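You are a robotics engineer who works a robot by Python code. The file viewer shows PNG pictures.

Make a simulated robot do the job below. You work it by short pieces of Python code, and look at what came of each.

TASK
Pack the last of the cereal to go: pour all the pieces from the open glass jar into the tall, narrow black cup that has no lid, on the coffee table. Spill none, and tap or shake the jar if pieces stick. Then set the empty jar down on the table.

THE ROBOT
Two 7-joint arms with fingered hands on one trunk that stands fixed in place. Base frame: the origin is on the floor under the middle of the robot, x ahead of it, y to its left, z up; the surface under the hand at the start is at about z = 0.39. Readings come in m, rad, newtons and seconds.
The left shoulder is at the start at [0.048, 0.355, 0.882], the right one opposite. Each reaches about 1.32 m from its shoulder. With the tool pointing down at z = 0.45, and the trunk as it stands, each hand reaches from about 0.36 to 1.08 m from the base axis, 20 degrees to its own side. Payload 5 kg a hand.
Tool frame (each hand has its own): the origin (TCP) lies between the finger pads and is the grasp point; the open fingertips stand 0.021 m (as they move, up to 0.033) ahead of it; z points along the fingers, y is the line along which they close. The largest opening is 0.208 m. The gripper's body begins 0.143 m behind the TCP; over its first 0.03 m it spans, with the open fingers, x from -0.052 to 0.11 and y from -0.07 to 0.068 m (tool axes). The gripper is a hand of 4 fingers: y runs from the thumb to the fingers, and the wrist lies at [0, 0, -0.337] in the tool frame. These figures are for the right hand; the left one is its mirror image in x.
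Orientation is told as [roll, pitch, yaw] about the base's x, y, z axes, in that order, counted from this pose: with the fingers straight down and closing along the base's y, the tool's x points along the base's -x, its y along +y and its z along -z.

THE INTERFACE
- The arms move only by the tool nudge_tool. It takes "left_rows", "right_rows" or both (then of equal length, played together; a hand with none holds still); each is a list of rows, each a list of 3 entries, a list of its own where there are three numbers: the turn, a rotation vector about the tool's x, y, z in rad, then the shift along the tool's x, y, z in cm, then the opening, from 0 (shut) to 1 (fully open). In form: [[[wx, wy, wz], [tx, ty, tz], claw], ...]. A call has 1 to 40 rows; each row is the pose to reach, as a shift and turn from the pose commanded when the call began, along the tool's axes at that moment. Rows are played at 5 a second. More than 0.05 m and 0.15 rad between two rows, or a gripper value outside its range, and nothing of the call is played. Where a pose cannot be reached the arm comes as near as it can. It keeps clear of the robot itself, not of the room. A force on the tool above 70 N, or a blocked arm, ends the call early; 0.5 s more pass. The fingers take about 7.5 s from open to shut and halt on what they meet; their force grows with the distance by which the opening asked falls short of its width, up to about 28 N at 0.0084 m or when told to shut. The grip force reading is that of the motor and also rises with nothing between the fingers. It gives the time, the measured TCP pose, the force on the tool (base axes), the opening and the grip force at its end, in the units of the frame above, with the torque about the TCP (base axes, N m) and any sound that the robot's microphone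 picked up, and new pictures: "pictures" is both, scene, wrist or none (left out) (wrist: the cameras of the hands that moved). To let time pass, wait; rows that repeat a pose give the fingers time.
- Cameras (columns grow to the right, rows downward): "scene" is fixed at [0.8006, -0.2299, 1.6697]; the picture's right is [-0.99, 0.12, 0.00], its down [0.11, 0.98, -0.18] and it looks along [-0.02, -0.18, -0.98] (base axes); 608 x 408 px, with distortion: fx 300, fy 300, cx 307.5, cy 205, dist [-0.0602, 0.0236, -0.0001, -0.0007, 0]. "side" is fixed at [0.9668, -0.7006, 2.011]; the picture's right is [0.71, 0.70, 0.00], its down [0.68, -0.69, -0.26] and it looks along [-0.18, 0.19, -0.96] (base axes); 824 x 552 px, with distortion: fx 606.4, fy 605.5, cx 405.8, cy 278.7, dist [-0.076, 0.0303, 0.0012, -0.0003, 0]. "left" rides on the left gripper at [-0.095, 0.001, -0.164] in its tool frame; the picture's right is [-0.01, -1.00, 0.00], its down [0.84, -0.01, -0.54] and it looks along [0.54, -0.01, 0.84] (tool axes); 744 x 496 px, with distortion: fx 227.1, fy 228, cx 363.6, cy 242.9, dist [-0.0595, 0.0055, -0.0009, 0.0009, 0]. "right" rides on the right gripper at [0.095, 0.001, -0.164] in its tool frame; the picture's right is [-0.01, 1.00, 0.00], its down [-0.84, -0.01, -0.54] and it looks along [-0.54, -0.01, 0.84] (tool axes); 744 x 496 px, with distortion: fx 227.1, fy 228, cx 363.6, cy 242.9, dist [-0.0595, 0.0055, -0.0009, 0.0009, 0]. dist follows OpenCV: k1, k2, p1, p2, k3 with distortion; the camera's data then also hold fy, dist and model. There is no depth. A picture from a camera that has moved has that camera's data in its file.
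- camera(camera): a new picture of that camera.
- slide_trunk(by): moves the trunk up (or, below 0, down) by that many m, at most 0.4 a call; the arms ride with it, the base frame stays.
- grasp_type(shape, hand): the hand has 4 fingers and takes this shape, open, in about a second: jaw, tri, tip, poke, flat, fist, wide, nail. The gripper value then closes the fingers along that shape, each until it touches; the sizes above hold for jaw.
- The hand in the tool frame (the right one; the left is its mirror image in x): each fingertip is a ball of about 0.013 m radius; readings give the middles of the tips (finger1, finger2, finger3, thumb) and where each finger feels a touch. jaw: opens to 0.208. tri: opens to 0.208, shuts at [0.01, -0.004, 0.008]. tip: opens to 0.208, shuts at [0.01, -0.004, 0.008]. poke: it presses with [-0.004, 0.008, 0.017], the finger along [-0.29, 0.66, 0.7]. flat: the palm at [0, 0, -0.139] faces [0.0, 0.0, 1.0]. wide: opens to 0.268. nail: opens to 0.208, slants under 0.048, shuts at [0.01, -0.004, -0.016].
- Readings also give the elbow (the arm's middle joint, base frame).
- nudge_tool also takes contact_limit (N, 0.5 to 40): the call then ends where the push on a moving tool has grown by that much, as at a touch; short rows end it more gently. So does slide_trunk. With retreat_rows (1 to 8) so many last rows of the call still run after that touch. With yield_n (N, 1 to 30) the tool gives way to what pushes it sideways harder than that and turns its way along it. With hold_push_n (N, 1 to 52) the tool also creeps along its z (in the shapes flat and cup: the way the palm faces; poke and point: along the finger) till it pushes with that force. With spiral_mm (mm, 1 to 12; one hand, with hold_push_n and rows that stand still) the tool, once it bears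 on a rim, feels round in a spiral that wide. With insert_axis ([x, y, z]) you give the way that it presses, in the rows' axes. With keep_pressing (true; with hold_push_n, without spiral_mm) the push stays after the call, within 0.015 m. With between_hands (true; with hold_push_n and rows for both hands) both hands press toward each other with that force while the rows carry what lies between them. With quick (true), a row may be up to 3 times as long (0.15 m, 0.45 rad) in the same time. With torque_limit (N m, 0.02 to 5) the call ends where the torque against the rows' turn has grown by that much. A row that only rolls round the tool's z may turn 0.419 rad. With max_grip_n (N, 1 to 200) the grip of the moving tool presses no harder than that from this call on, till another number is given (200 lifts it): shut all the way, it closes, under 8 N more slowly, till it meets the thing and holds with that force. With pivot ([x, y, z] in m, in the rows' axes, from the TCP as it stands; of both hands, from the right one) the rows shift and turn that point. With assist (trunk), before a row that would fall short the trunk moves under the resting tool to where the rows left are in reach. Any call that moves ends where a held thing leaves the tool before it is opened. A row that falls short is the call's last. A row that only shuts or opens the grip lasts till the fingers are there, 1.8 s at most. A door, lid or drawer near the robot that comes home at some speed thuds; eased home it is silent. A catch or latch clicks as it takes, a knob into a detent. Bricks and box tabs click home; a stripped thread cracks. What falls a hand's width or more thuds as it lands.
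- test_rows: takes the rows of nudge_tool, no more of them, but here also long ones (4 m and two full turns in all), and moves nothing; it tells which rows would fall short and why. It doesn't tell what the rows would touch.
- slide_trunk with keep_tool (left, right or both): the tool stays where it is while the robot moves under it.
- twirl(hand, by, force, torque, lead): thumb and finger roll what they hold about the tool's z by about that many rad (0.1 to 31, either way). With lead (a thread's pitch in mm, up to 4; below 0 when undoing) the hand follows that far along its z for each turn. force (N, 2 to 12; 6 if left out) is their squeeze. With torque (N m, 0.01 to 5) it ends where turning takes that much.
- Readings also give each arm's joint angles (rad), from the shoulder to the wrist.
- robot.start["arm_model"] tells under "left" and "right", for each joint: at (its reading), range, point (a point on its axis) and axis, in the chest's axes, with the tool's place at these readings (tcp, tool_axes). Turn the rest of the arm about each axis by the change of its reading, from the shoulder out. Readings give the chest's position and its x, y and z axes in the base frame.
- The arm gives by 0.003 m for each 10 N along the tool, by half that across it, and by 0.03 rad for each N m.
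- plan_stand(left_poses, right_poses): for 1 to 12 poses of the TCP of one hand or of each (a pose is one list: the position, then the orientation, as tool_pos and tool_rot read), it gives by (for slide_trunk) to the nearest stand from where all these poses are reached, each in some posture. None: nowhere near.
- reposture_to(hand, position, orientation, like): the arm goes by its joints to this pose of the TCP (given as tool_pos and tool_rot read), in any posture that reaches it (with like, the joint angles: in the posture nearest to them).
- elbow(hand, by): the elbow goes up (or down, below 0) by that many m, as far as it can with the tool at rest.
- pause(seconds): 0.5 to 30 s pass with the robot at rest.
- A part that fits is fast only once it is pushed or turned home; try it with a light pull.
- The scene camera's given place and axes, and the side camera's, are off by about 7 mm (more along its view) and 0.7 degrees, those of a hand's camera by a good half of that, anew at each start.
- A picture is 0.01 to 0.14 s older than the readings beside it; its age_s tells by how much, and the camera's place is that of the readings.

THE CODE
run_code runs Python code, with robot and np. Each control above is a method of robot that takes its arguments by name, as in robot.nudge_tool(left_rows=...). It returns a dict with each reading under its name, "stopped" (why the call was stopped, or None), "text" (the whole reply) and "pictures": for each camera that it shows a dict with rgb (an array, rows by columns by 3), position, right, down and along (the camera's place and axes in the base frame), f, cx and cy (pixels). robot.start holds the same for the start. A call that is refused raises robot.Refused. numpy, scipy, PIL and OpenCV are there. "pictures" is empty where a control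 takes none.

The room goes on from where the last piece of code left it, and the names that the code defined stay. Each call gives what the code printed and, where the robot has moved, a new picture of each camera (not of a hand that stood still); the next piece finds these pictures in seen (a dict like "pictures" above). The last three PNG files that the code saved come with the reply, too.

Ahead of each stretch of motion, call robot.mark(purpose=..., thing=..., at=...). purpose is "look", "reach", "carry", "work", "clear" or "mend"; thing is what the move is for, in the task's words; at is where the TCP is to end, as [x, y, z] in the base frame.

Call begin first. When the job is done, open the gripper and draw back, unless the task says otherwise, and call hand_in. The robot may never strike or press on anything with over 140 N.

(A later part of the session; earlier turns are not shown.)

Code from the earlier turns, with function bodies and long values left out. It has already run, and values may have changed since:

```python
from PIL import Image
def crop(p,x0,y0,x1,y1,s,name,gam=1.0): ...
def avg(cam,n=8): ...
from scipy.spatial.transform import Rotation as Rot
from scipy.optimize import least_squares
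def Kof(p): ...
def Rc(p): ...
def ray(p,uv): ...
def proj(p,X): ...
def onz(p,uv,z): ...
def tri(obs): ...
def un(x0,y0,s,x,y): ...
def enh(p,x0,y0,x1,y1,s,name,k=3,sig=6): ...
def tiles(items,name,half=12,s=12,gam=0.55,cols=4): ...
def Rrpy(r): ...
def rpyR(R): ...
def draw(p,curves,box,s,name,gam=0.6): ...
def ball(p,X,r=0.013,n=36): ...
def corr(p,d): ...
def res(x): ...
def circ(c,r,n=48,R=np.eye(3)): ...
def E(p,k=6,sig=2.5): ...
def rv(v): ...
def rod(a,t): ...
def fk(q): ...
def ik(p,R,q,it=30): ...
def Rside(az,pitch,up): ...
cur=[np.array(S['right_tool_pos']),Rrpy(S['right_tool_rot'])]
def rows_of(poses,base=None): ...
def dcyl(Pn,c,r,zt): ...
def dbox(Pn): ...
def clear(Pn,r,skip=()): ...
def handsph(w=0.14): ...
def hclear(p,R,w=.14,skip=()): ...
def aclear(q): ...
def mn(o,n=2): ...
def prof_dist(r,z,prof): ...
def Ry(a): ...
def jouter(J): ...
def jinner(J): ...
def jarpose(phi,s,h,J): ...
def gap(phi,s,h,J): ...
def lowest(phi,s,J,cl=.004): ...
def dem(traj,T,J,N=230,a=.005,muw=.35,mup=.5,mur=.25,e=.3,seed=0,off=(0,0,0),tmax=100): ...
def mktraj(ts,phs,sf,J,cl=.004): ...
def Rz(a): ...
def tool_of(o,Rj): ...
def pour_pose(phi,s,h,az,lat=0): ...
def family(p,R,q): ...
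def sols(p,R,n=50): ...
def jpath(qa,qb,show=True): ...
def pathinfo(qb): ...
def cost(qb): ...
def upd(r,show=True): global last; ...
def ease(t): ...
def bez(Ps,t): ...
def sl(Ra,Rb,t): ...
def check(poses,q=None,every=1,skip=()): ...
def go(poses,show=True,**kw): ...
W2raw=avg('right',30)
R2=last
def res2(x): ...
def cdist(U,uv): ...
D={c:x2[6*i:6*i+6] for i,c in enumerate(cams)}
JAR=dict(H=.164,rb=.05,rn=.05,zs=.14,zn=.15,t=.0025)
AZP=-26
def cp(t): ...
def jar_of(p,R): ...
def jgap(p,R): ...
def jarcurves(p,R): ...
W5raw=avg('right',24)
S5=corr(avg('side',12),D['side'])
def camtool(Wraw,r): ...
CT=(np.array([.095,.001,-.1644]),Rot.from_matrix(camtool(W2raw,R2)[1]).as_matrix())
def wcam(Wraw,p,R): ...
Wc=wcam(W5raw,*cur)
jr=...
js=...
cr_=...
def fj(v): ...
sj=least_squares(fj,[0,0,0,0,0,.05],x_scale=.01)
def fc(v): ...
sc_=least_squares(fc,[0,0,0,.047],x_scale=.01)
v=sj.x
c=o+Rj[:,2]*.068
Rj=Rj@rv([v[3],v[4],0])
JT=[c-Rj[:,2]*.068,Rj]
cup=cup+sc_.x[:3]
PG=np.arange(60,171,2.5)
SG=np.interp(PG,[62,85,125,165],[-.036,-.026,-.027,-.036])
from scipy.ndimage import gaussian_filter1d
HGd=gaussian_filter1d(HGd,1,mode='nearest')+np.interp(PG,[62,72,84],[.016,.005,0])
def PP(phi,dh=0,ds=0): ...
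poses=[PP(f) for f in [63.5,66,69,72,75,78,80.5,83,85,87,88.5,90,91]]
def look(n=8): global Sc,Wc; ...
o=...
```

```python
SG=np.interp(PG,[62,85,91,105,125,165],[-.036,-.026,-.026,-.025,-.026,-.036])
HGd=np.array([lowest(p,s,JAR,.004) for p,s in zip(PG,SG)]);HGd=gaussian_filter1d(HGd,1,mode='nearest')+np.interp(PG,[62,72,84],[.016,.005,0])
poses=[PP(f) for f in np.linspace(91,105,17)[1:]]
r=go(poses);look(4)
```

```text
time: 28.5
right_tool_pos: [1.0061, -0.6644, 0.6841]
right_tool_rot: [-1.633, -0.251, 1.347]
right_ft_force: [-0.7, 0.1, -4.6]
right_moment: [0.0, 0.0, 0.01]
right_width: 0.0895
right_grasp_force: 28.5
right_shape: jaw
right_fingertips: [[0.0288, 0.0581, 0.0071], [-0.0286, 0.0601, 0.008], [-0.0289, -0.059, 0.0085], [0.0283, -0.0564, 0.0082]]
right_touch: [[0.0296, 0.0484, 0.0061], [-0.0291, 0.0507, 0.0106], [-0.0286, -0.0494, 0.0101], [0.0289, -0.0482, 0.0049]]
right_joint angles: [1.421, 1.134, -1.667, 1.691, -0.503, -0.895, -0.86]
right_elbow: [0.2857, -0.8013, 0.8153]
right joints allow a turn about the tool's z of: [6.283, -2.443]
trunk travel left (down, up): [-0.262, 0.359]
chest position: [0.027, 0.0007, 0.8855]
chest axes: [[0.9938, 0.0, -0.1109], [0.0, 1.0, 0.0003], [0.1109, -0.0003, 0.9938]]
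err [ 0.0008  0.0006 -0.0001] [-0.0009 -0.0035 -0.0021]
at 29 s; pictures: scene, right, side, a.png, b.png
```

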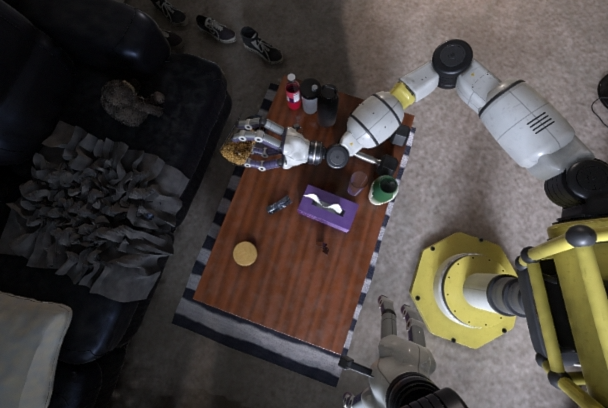

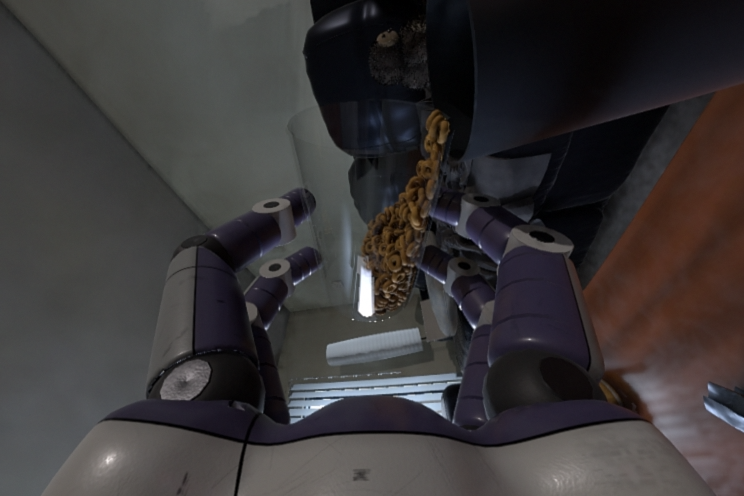

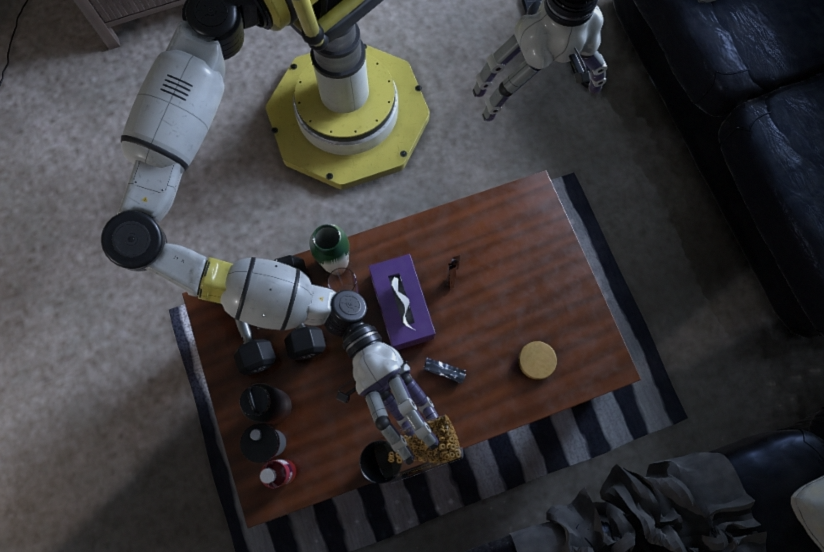

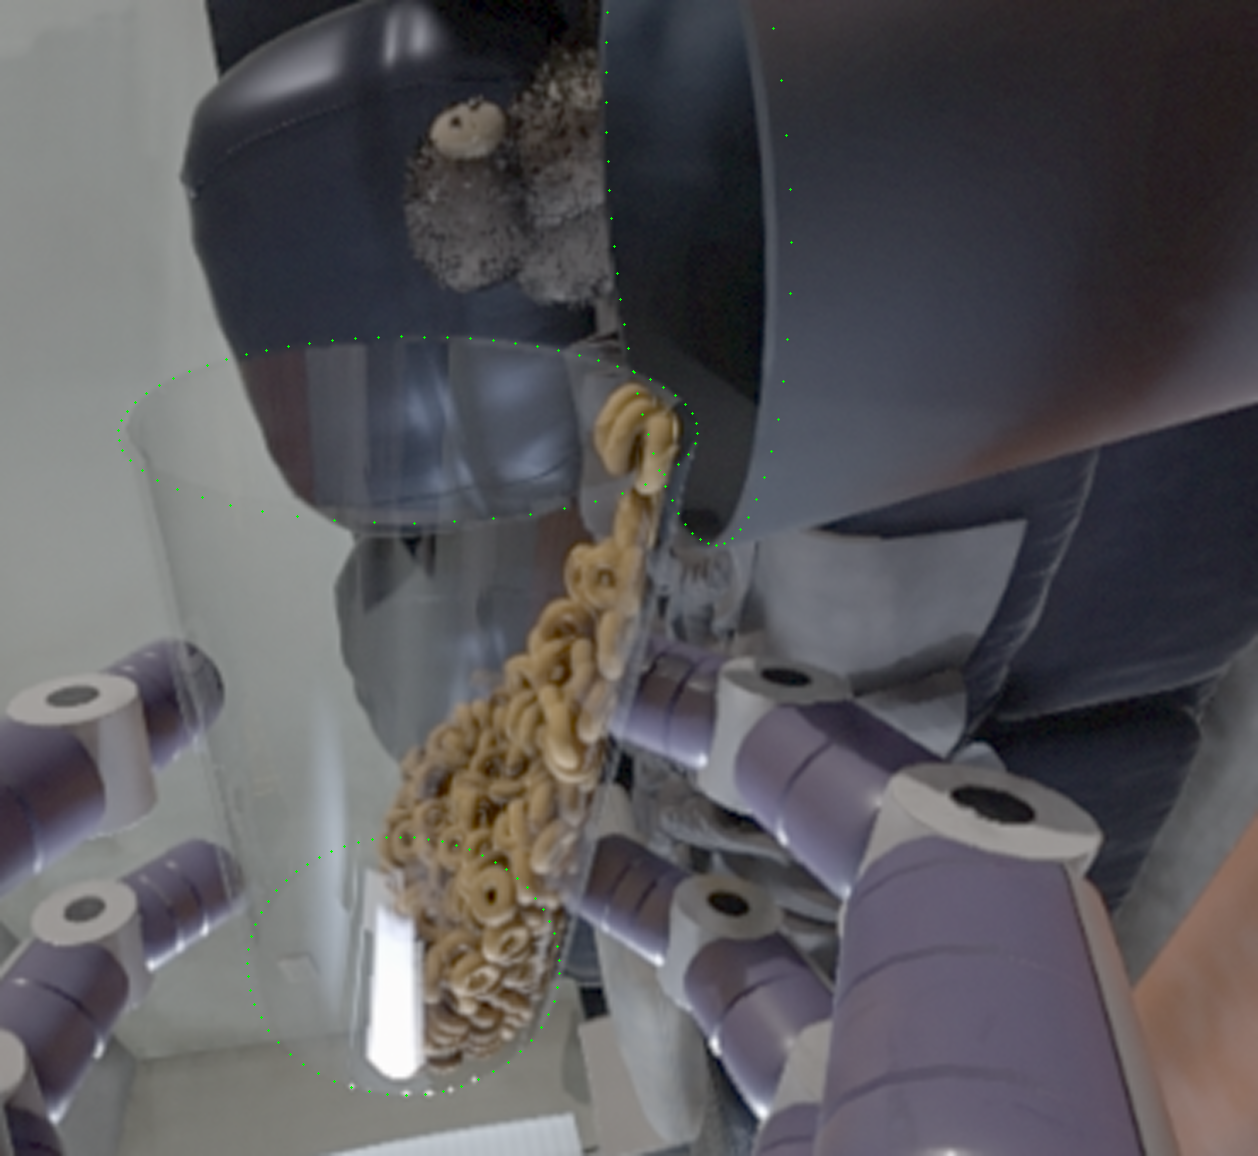

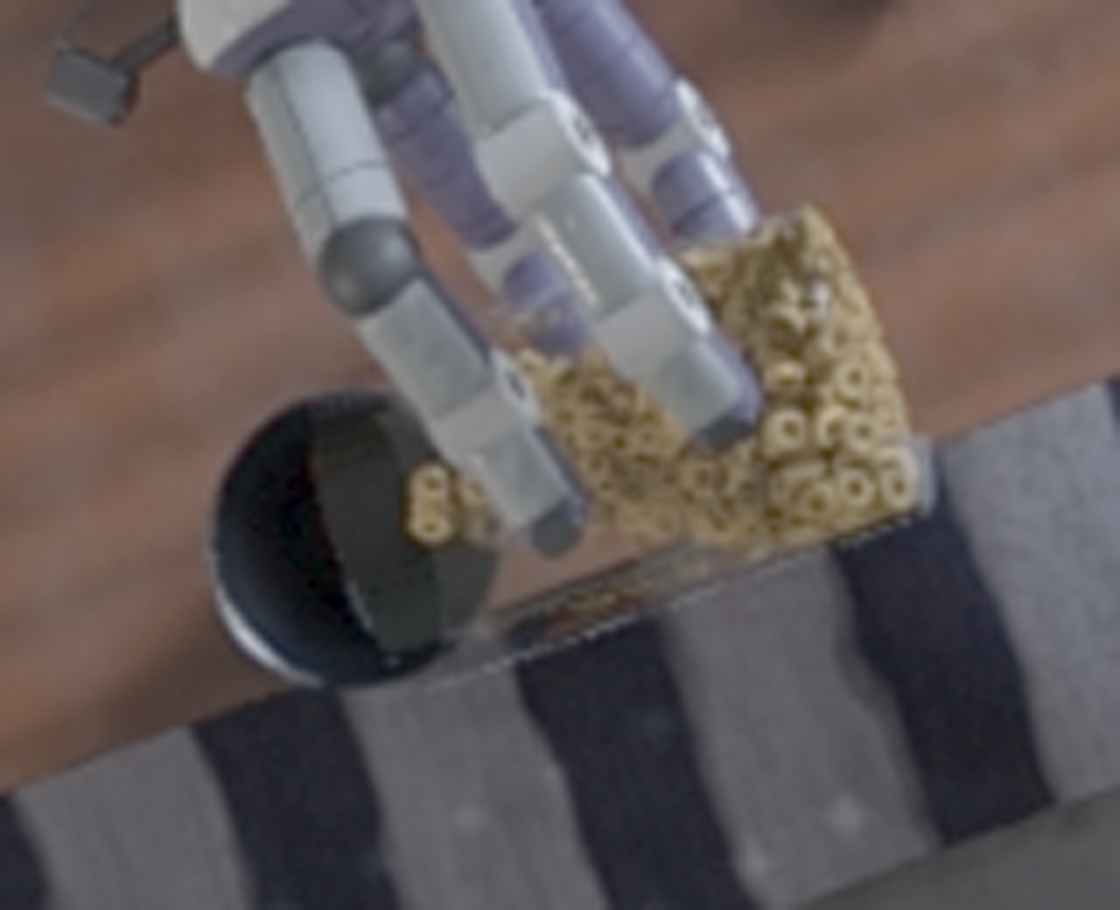

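```python
poses=[PP(f) for f in np.linspace(105,111,16)[1:]]
r=go(poses);look(1)
```

```text
time: 32.7
right_tool_pos: [1.0012, -0.6724, 0.6903]
right_tool_rot: [-1.651, -0.354, 1.355]
right_ft_force: [0.5, -0.2, -3.5]
right_moment: [0.02, 0.01, 0.03]
right_width: 0.0895
right_grasp_force: 28.0
right_shape: jaw
right_fingertips: [[0.0288, 0.0581, 0.0071], [-0.0286, 0.0601, 0.008], [-0.0289, -0.059, 0.0085], [0.0283, -0.0564, 0.0082]]
right_touch: [[0.0288, 0.0496, 0.0064], [-0.0293, 0.0512, 0.0096], [-0.0292, -0.0486, 0.01], [0.0295, -0.0474, 0.0033]]
right_joint angles: [1.396, 1.147, -1.634, 1.696, -0.52, -0.895, -0.756]
right_elbow: [0.2829, -0.8048, 0.81]
right joints allow a turn about the tool's z of: [6.283, -2.618]
trunk travel left (down, up): [-0.262, 0.359]
chest position: [0.0269, 0.0008, 0.8855]
chest axes: [[0.9938, 0.0, -0.1108], [0.0, 1.0, 0.0002], [0.1108, -0.0002, 0.9938]]
err [-0.0008 -0.0005  0.0005] [0.0018 0.0032 0.0005]
at 33 s; pictures: scene, right, side, a.png, b.png
```

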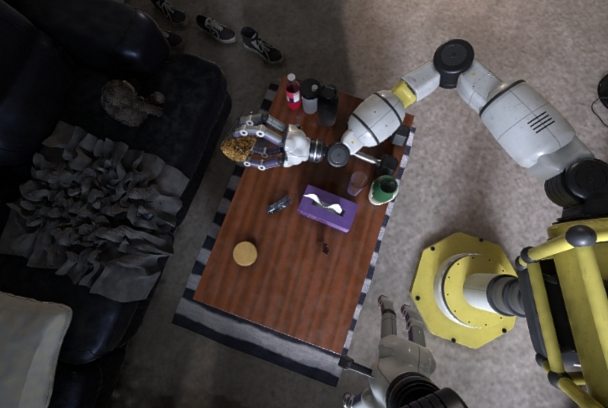

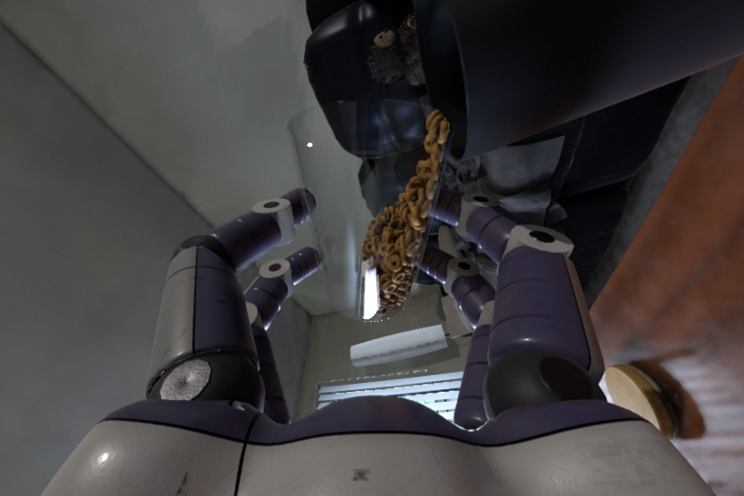

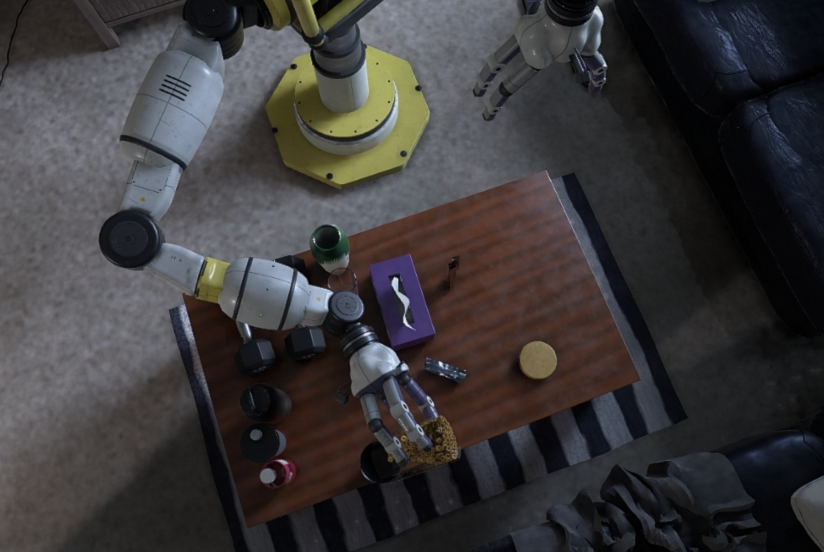

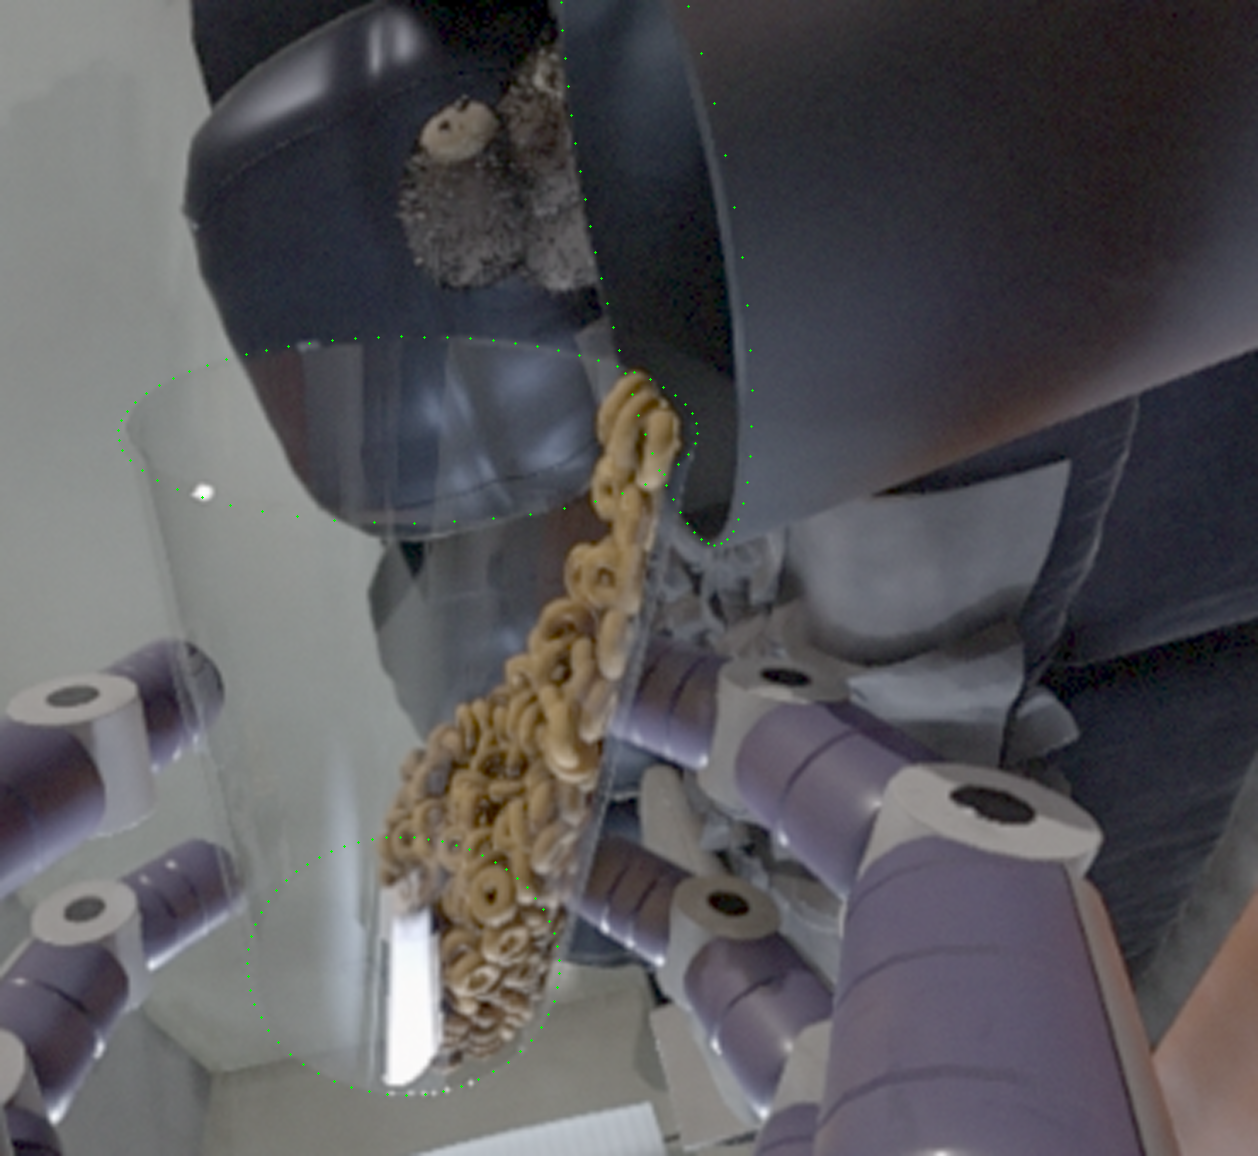

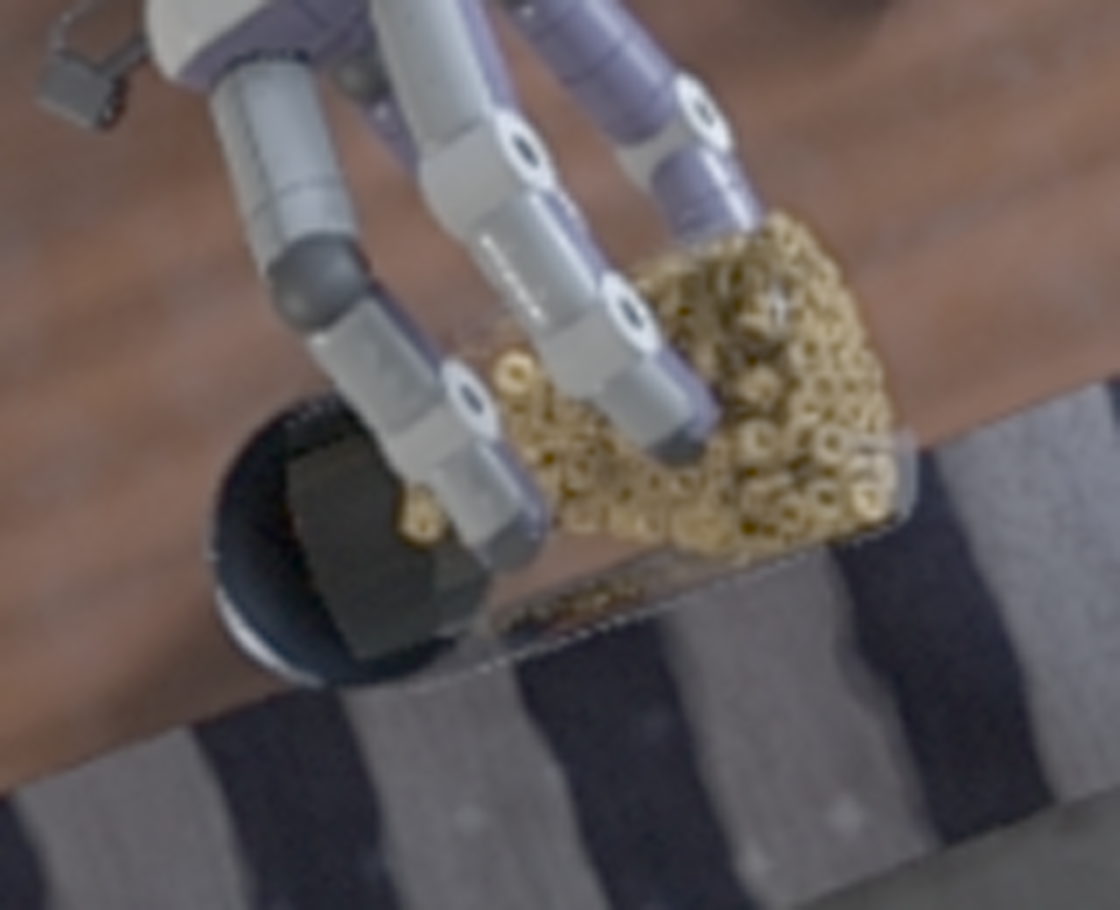

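```python
def PS(phi,d,dh=0.0007):
    p,R,g=PP(phi,dh);return p+d*(R@JT[1])[:,2],R,g
def shake(f0,f1,n,amp):
    fs=np.linspace(f0,f1,n+1)[1:]
    return [PS(f,0 if i==n-1 else amp*(-1)**i) for i,f in enumerate(fs)]
poses=shake(111,113,13,.005)
print([round(jgap(p,R),4) for p,R,g in poses])
r=go(poses);look(1)
```

```text
[np.float64(0.0049), np.float64(0.0049), np.float64(0.0049), np.float64(0.0049), np.float64(0.0049), np.float64(0.0049), np.float64(0.0049), np.float64(0.0049), np.float64(0.0049), np.float64(0.0049), np.float64(0.0049), np.float64(0.0049), np.float64(0.0049)]
time: 35.8
right_tool_pos: [1.0004, -0.6752, 0.6917]
right_tool_rot: [-1.664, -0.38, 1.361]
right_ft_force: [-0.2, -0.3, -4.1]
right_moment: [0.01, 0.02, 0.0]
right_width: 0.0895
right_grasp_force: 27.9
right_shape: jaw
right_fingertips: [[0.0288, 0.0581, 0.0071], [-0.0286, 0.0601, 0.008], [-0.0289, -0.059, 0.0085], [0.0283, -0.0564, 0.0082]]
right_touch: [[0.0298, 0.0487, 0.0067], [-0.0293, 0.0512, 0.0095], [-0.0301, -0.0487, 0.0099], [0.0289, -0.0476, 0.0036]]
right_joint angles: [1.396, 1.15, -1.635, 1.695, -0.539, -0.899, -0.714]
right_elbow: [0.2807, -0.803, 0.811]
right joints allow a turn about the tool's z of: [6.283, -2.618]
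trunk travel left (down, up): [-0.262, 0.359]
chest position: [0.0271, 0.0008, 0.885]
chest axes: [[0.9938, 0.0, -0.1114], [0.0, 1.0, 0.0001], [0.1114, -0.0001, 0.9938]]
err [-0.0004 -0.0008 -0.0005] [-0.0068  0.0012  0.0019]
at 36 s; pictures: scene, side, a.png, b.png
```

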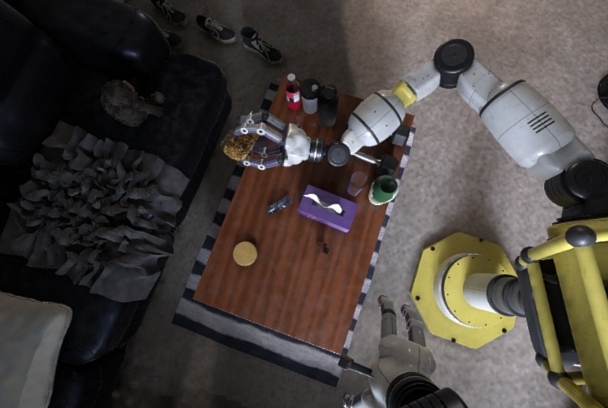

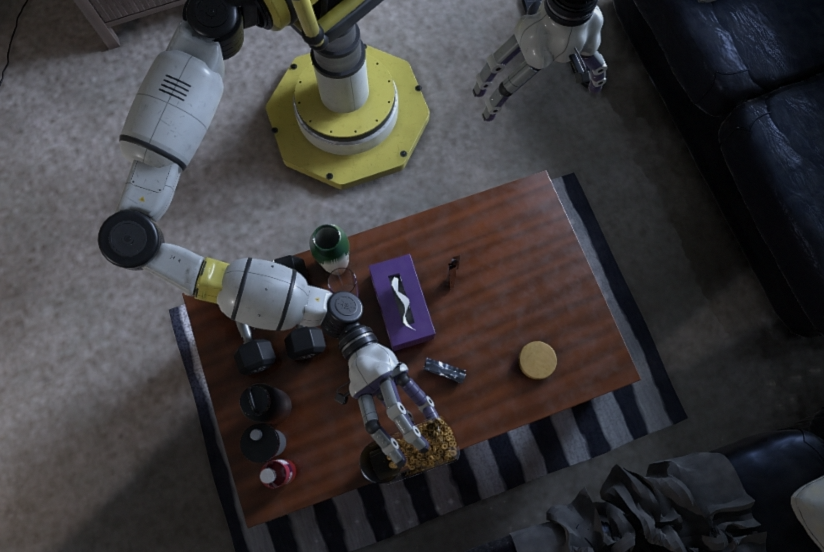

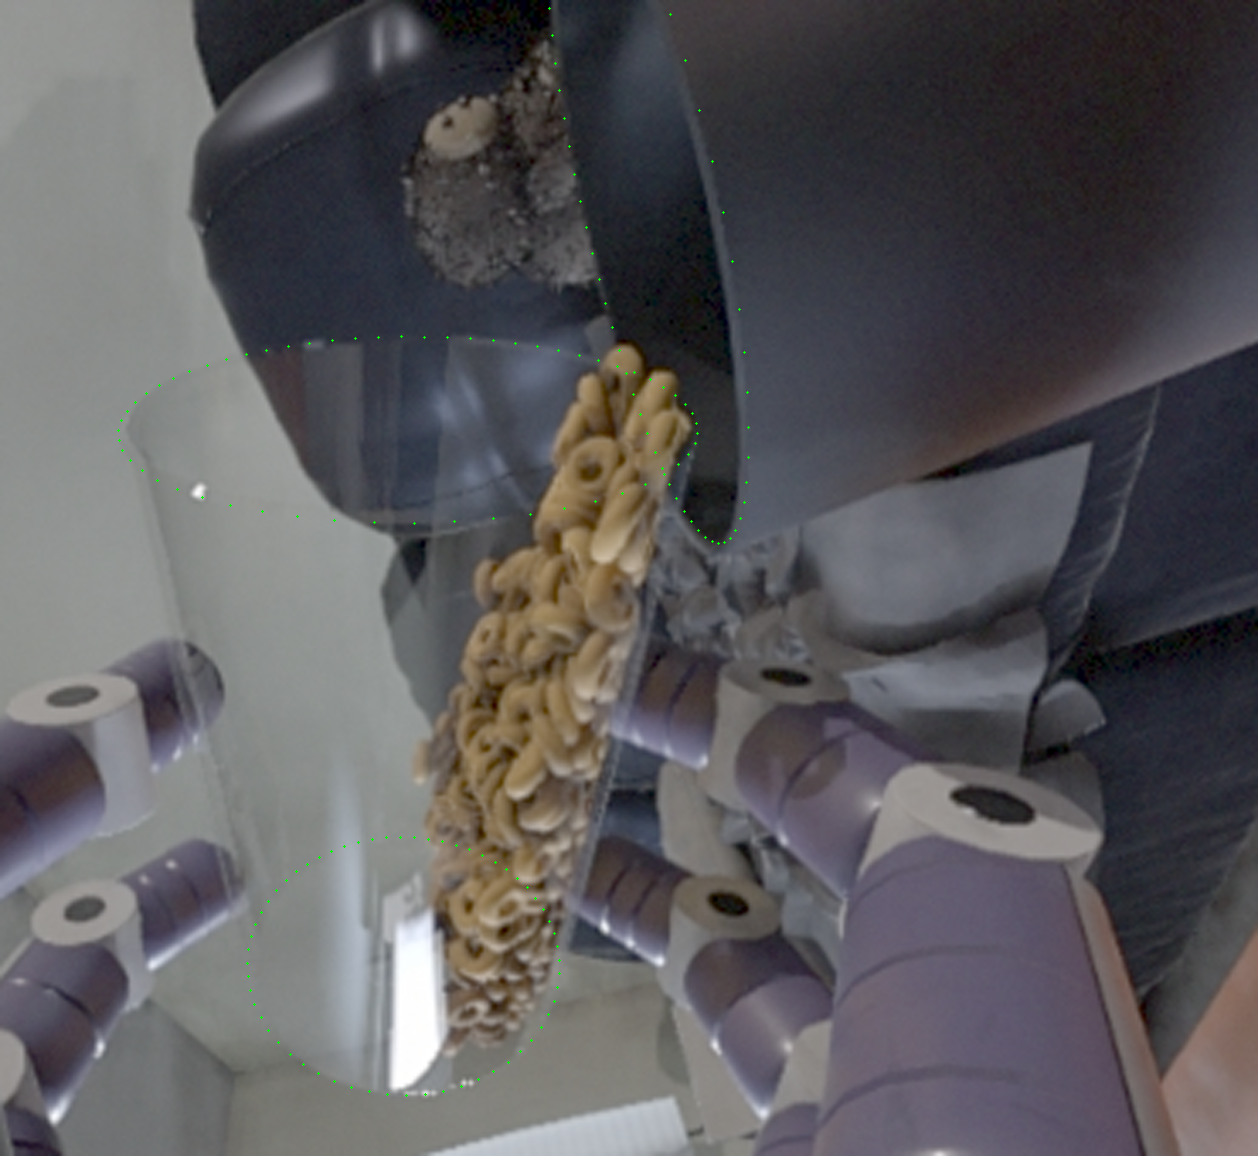

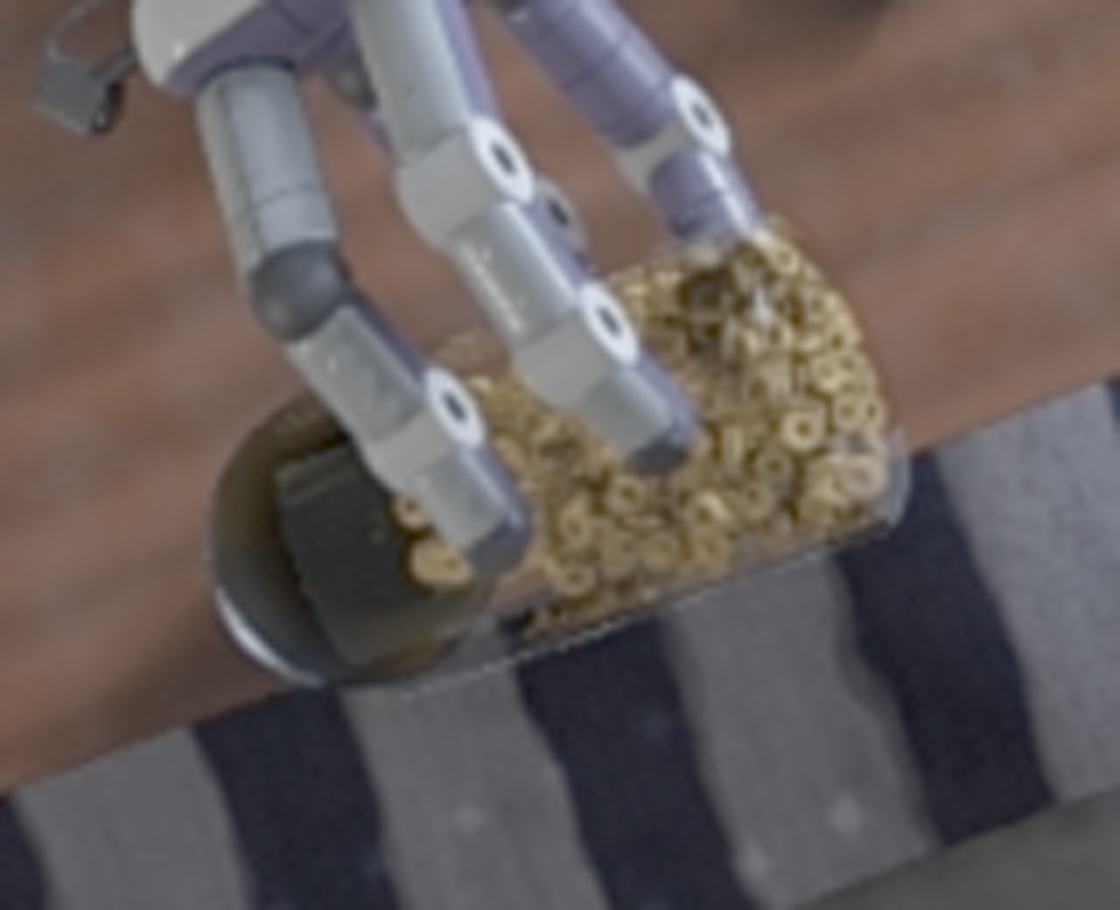

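```python
r=go(shake(113,116.5,21,.005));look(1)
```

```text
time: 41.0
right_tool_pos: [0.9991, -0.6785, 0.6939]
right_tool_rot: [-1.676, -0.446, 1.366]
right_ft_force: [0.8, -0.3, -3.7]
right_moment: [0.03, 0.0, 0.01]
right_width: 0.0895
right_grasp_force: 27.9
right_shape: jaw
right_fingertips: [[0.0288, 0.0581, 0.0071], [-0.0286, 0.0601, 0.008], [-0.0289, -0.059, 0.0085], [0.0295, -0.0559, 0.0075]]
right_touch: [[0.0287, 0.0493, 0.0056], [-0.0298, 0.0513, 0.0103], [-0.0294, -0.0492, 0.0096], [0.0288, -0.0476, 0.004]]
right_joint angles: [1.372, 1.152, -1.606, 1.695, -0.546, -0.902, -0.654]
right_elbow: [0.2774, -0.8084, 0.8067]
right joints allow a turn about the tool's z of: [6.283, -2.793]
trunk travel left (down, up): [-0.262, 0.359]
chest position: [0.0269, 0.0008, 0.8858]
chest axes: [[0.9939, 0.0, -0.1106], [0.0, 1.0, 0.0001], [0.1106, -0.0001, 0.9939]]
err [ 0.0005  0.0003 -0.001 ] [0.0006 0.0035 0.0021]
at 41 s; pictures: scene, right, side, a.png, b.png
```

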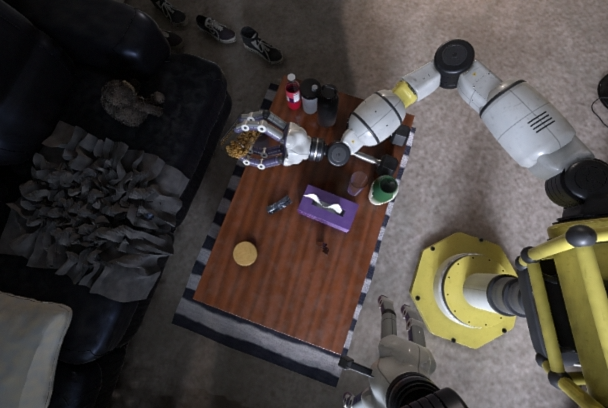

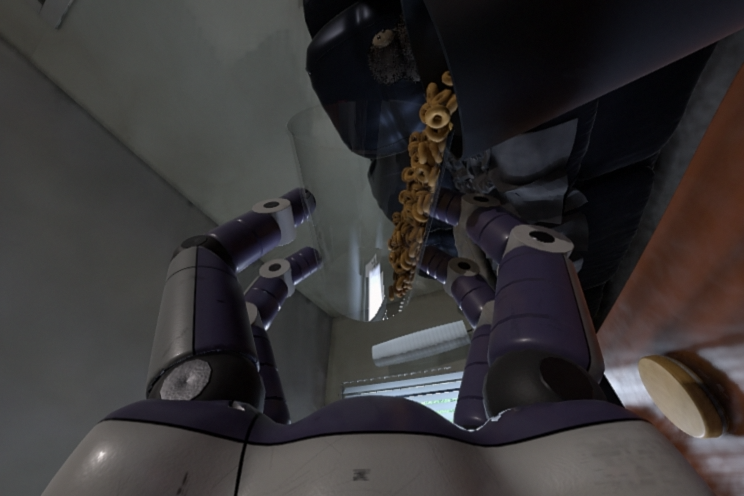

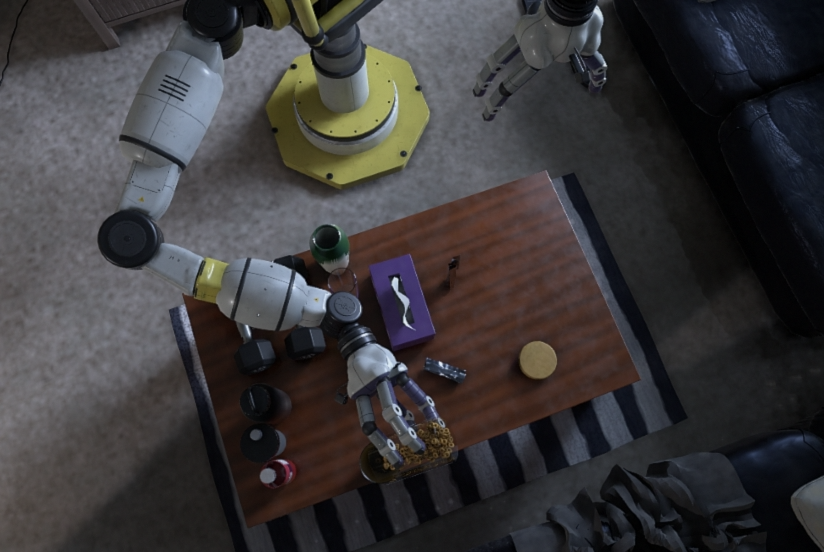

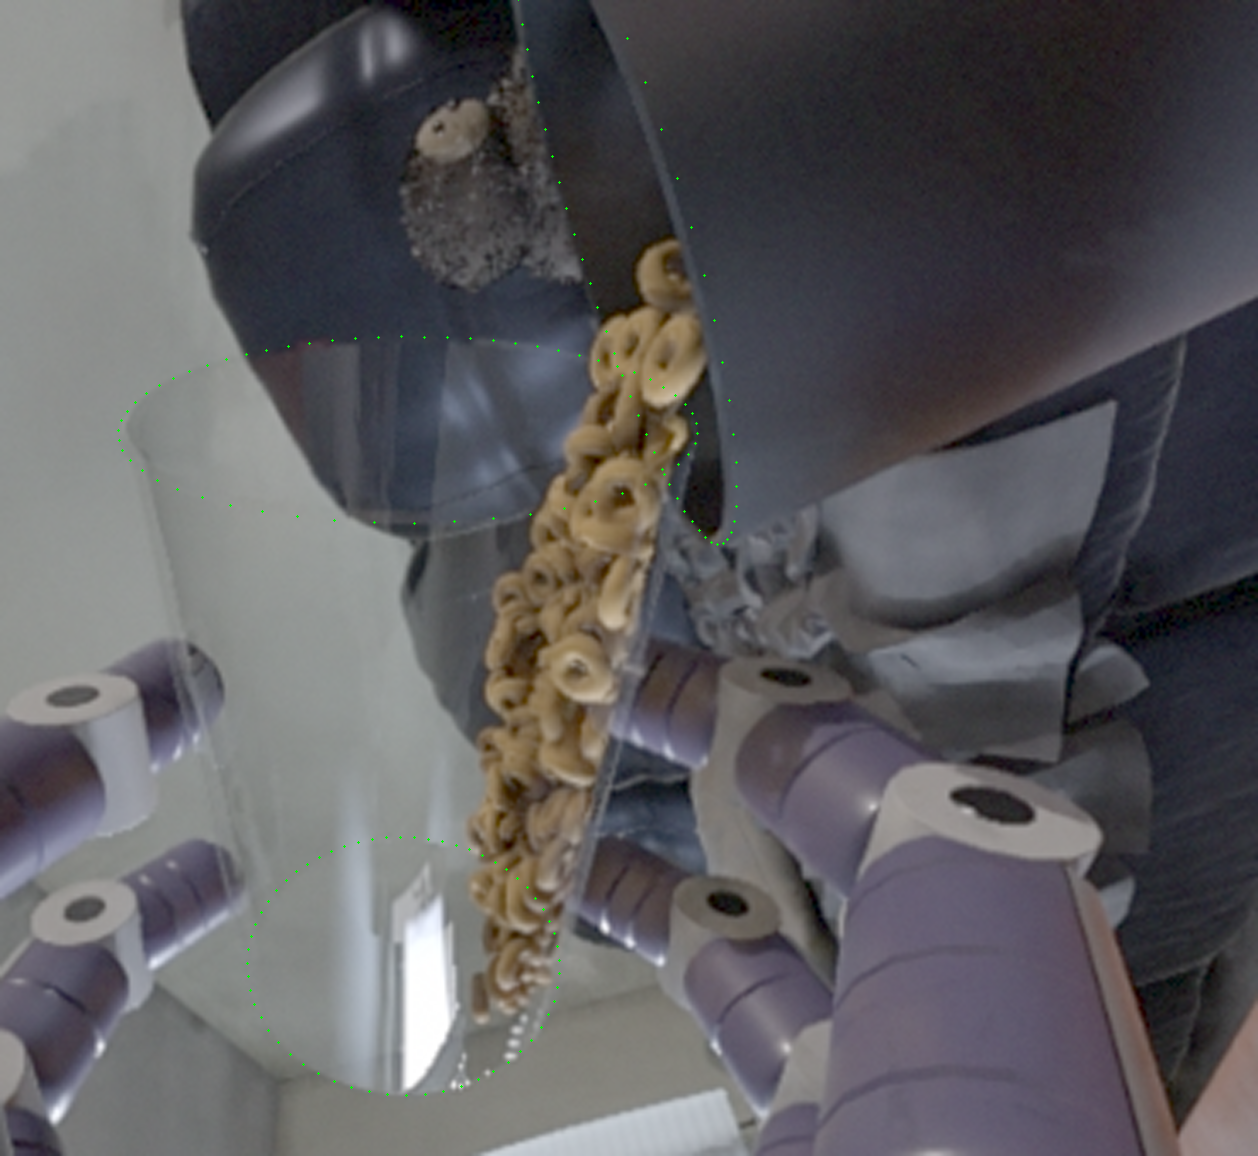

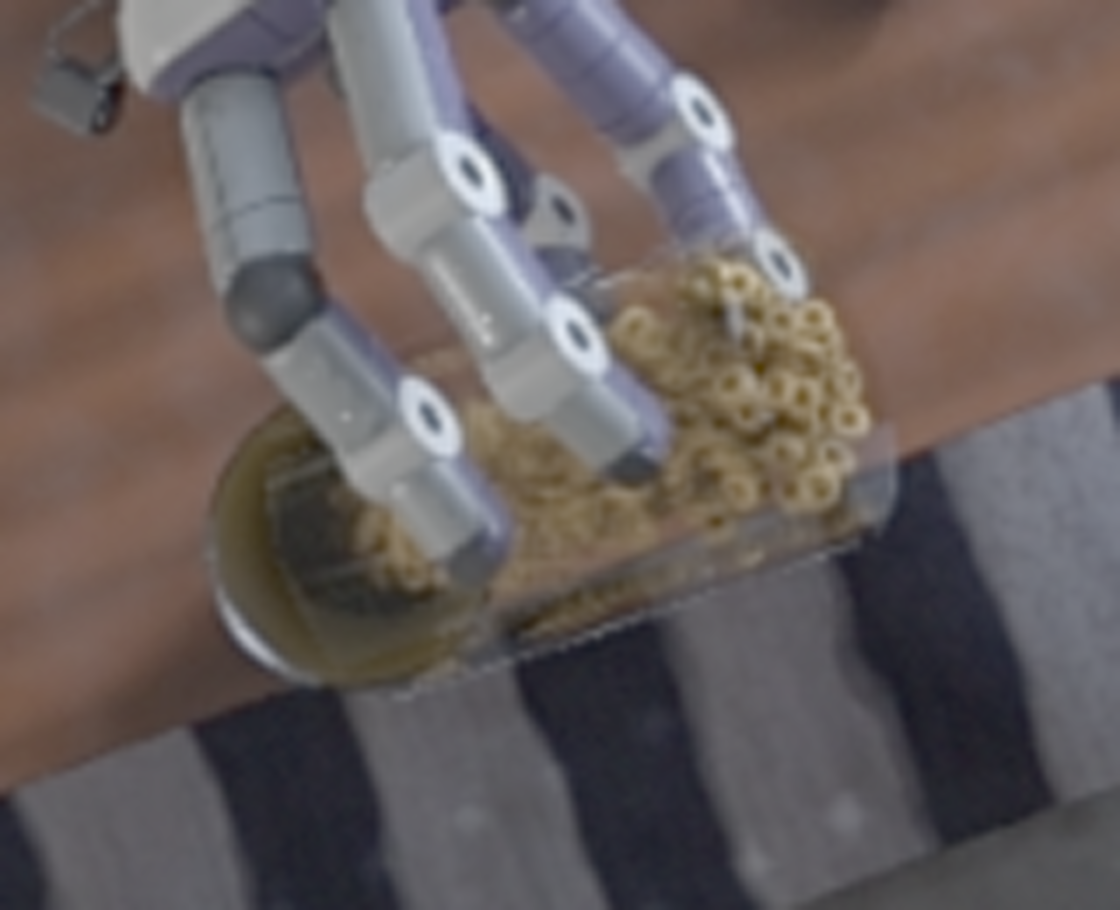

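```python
poses=shake(116.5,122,21,.0045)
r=go(poses);look(1)
```

```text
time: 48.2
right_tool_pos: [0.9959, -0.6835, 0.6966]
right_tool_rot: [-1.702, -0.536, 1.38]
right_ft_force: [0.9, -0.1, -3.2]
right_moment: [0.03, 0.04, 0.0]
right_width: 0.0895
right_grasp_force: 27.2
right_shape: jaw
right_fingertips: [[0.0288, 0.0581, 0.0071], [-0.0286, 0.0601, 0.008], [-0.0289, -0.059, 0.0085], [0.0295, -0.0559, 0.0075]]
right_touch: [[0.0287, 0.0489, 0.0069], [-0.0291, 0.0511, 0.0098], [-0.0289, -0.0502, 0.0103], [0.0295, -0.0483, 0.0039]]
right_joint angles: [1.347, 1.157, -1.581, 1.693, -0.574, -0.911, -0.55]
right_elbow: [0.2761, -0.8093, 0.8035]
right joints allow a turn about the tool's z of: [6.283, -2.793]
trunk travel left (down, up): [-0.262, 0.359]
chest position: [0.0269, 0.0008, 0.8855]
chest axes: [[0.9938, 0.0, -0.1108], [0.0, 1.0, 0.0001], [0.1108, -0.0001, 0.9938]]
err [ 0.0009  0.0028 -0.0016] [-0.0021  0.0051  0.0042]
at 48 s; pictures: scene, right, side, a.png, b.png
```

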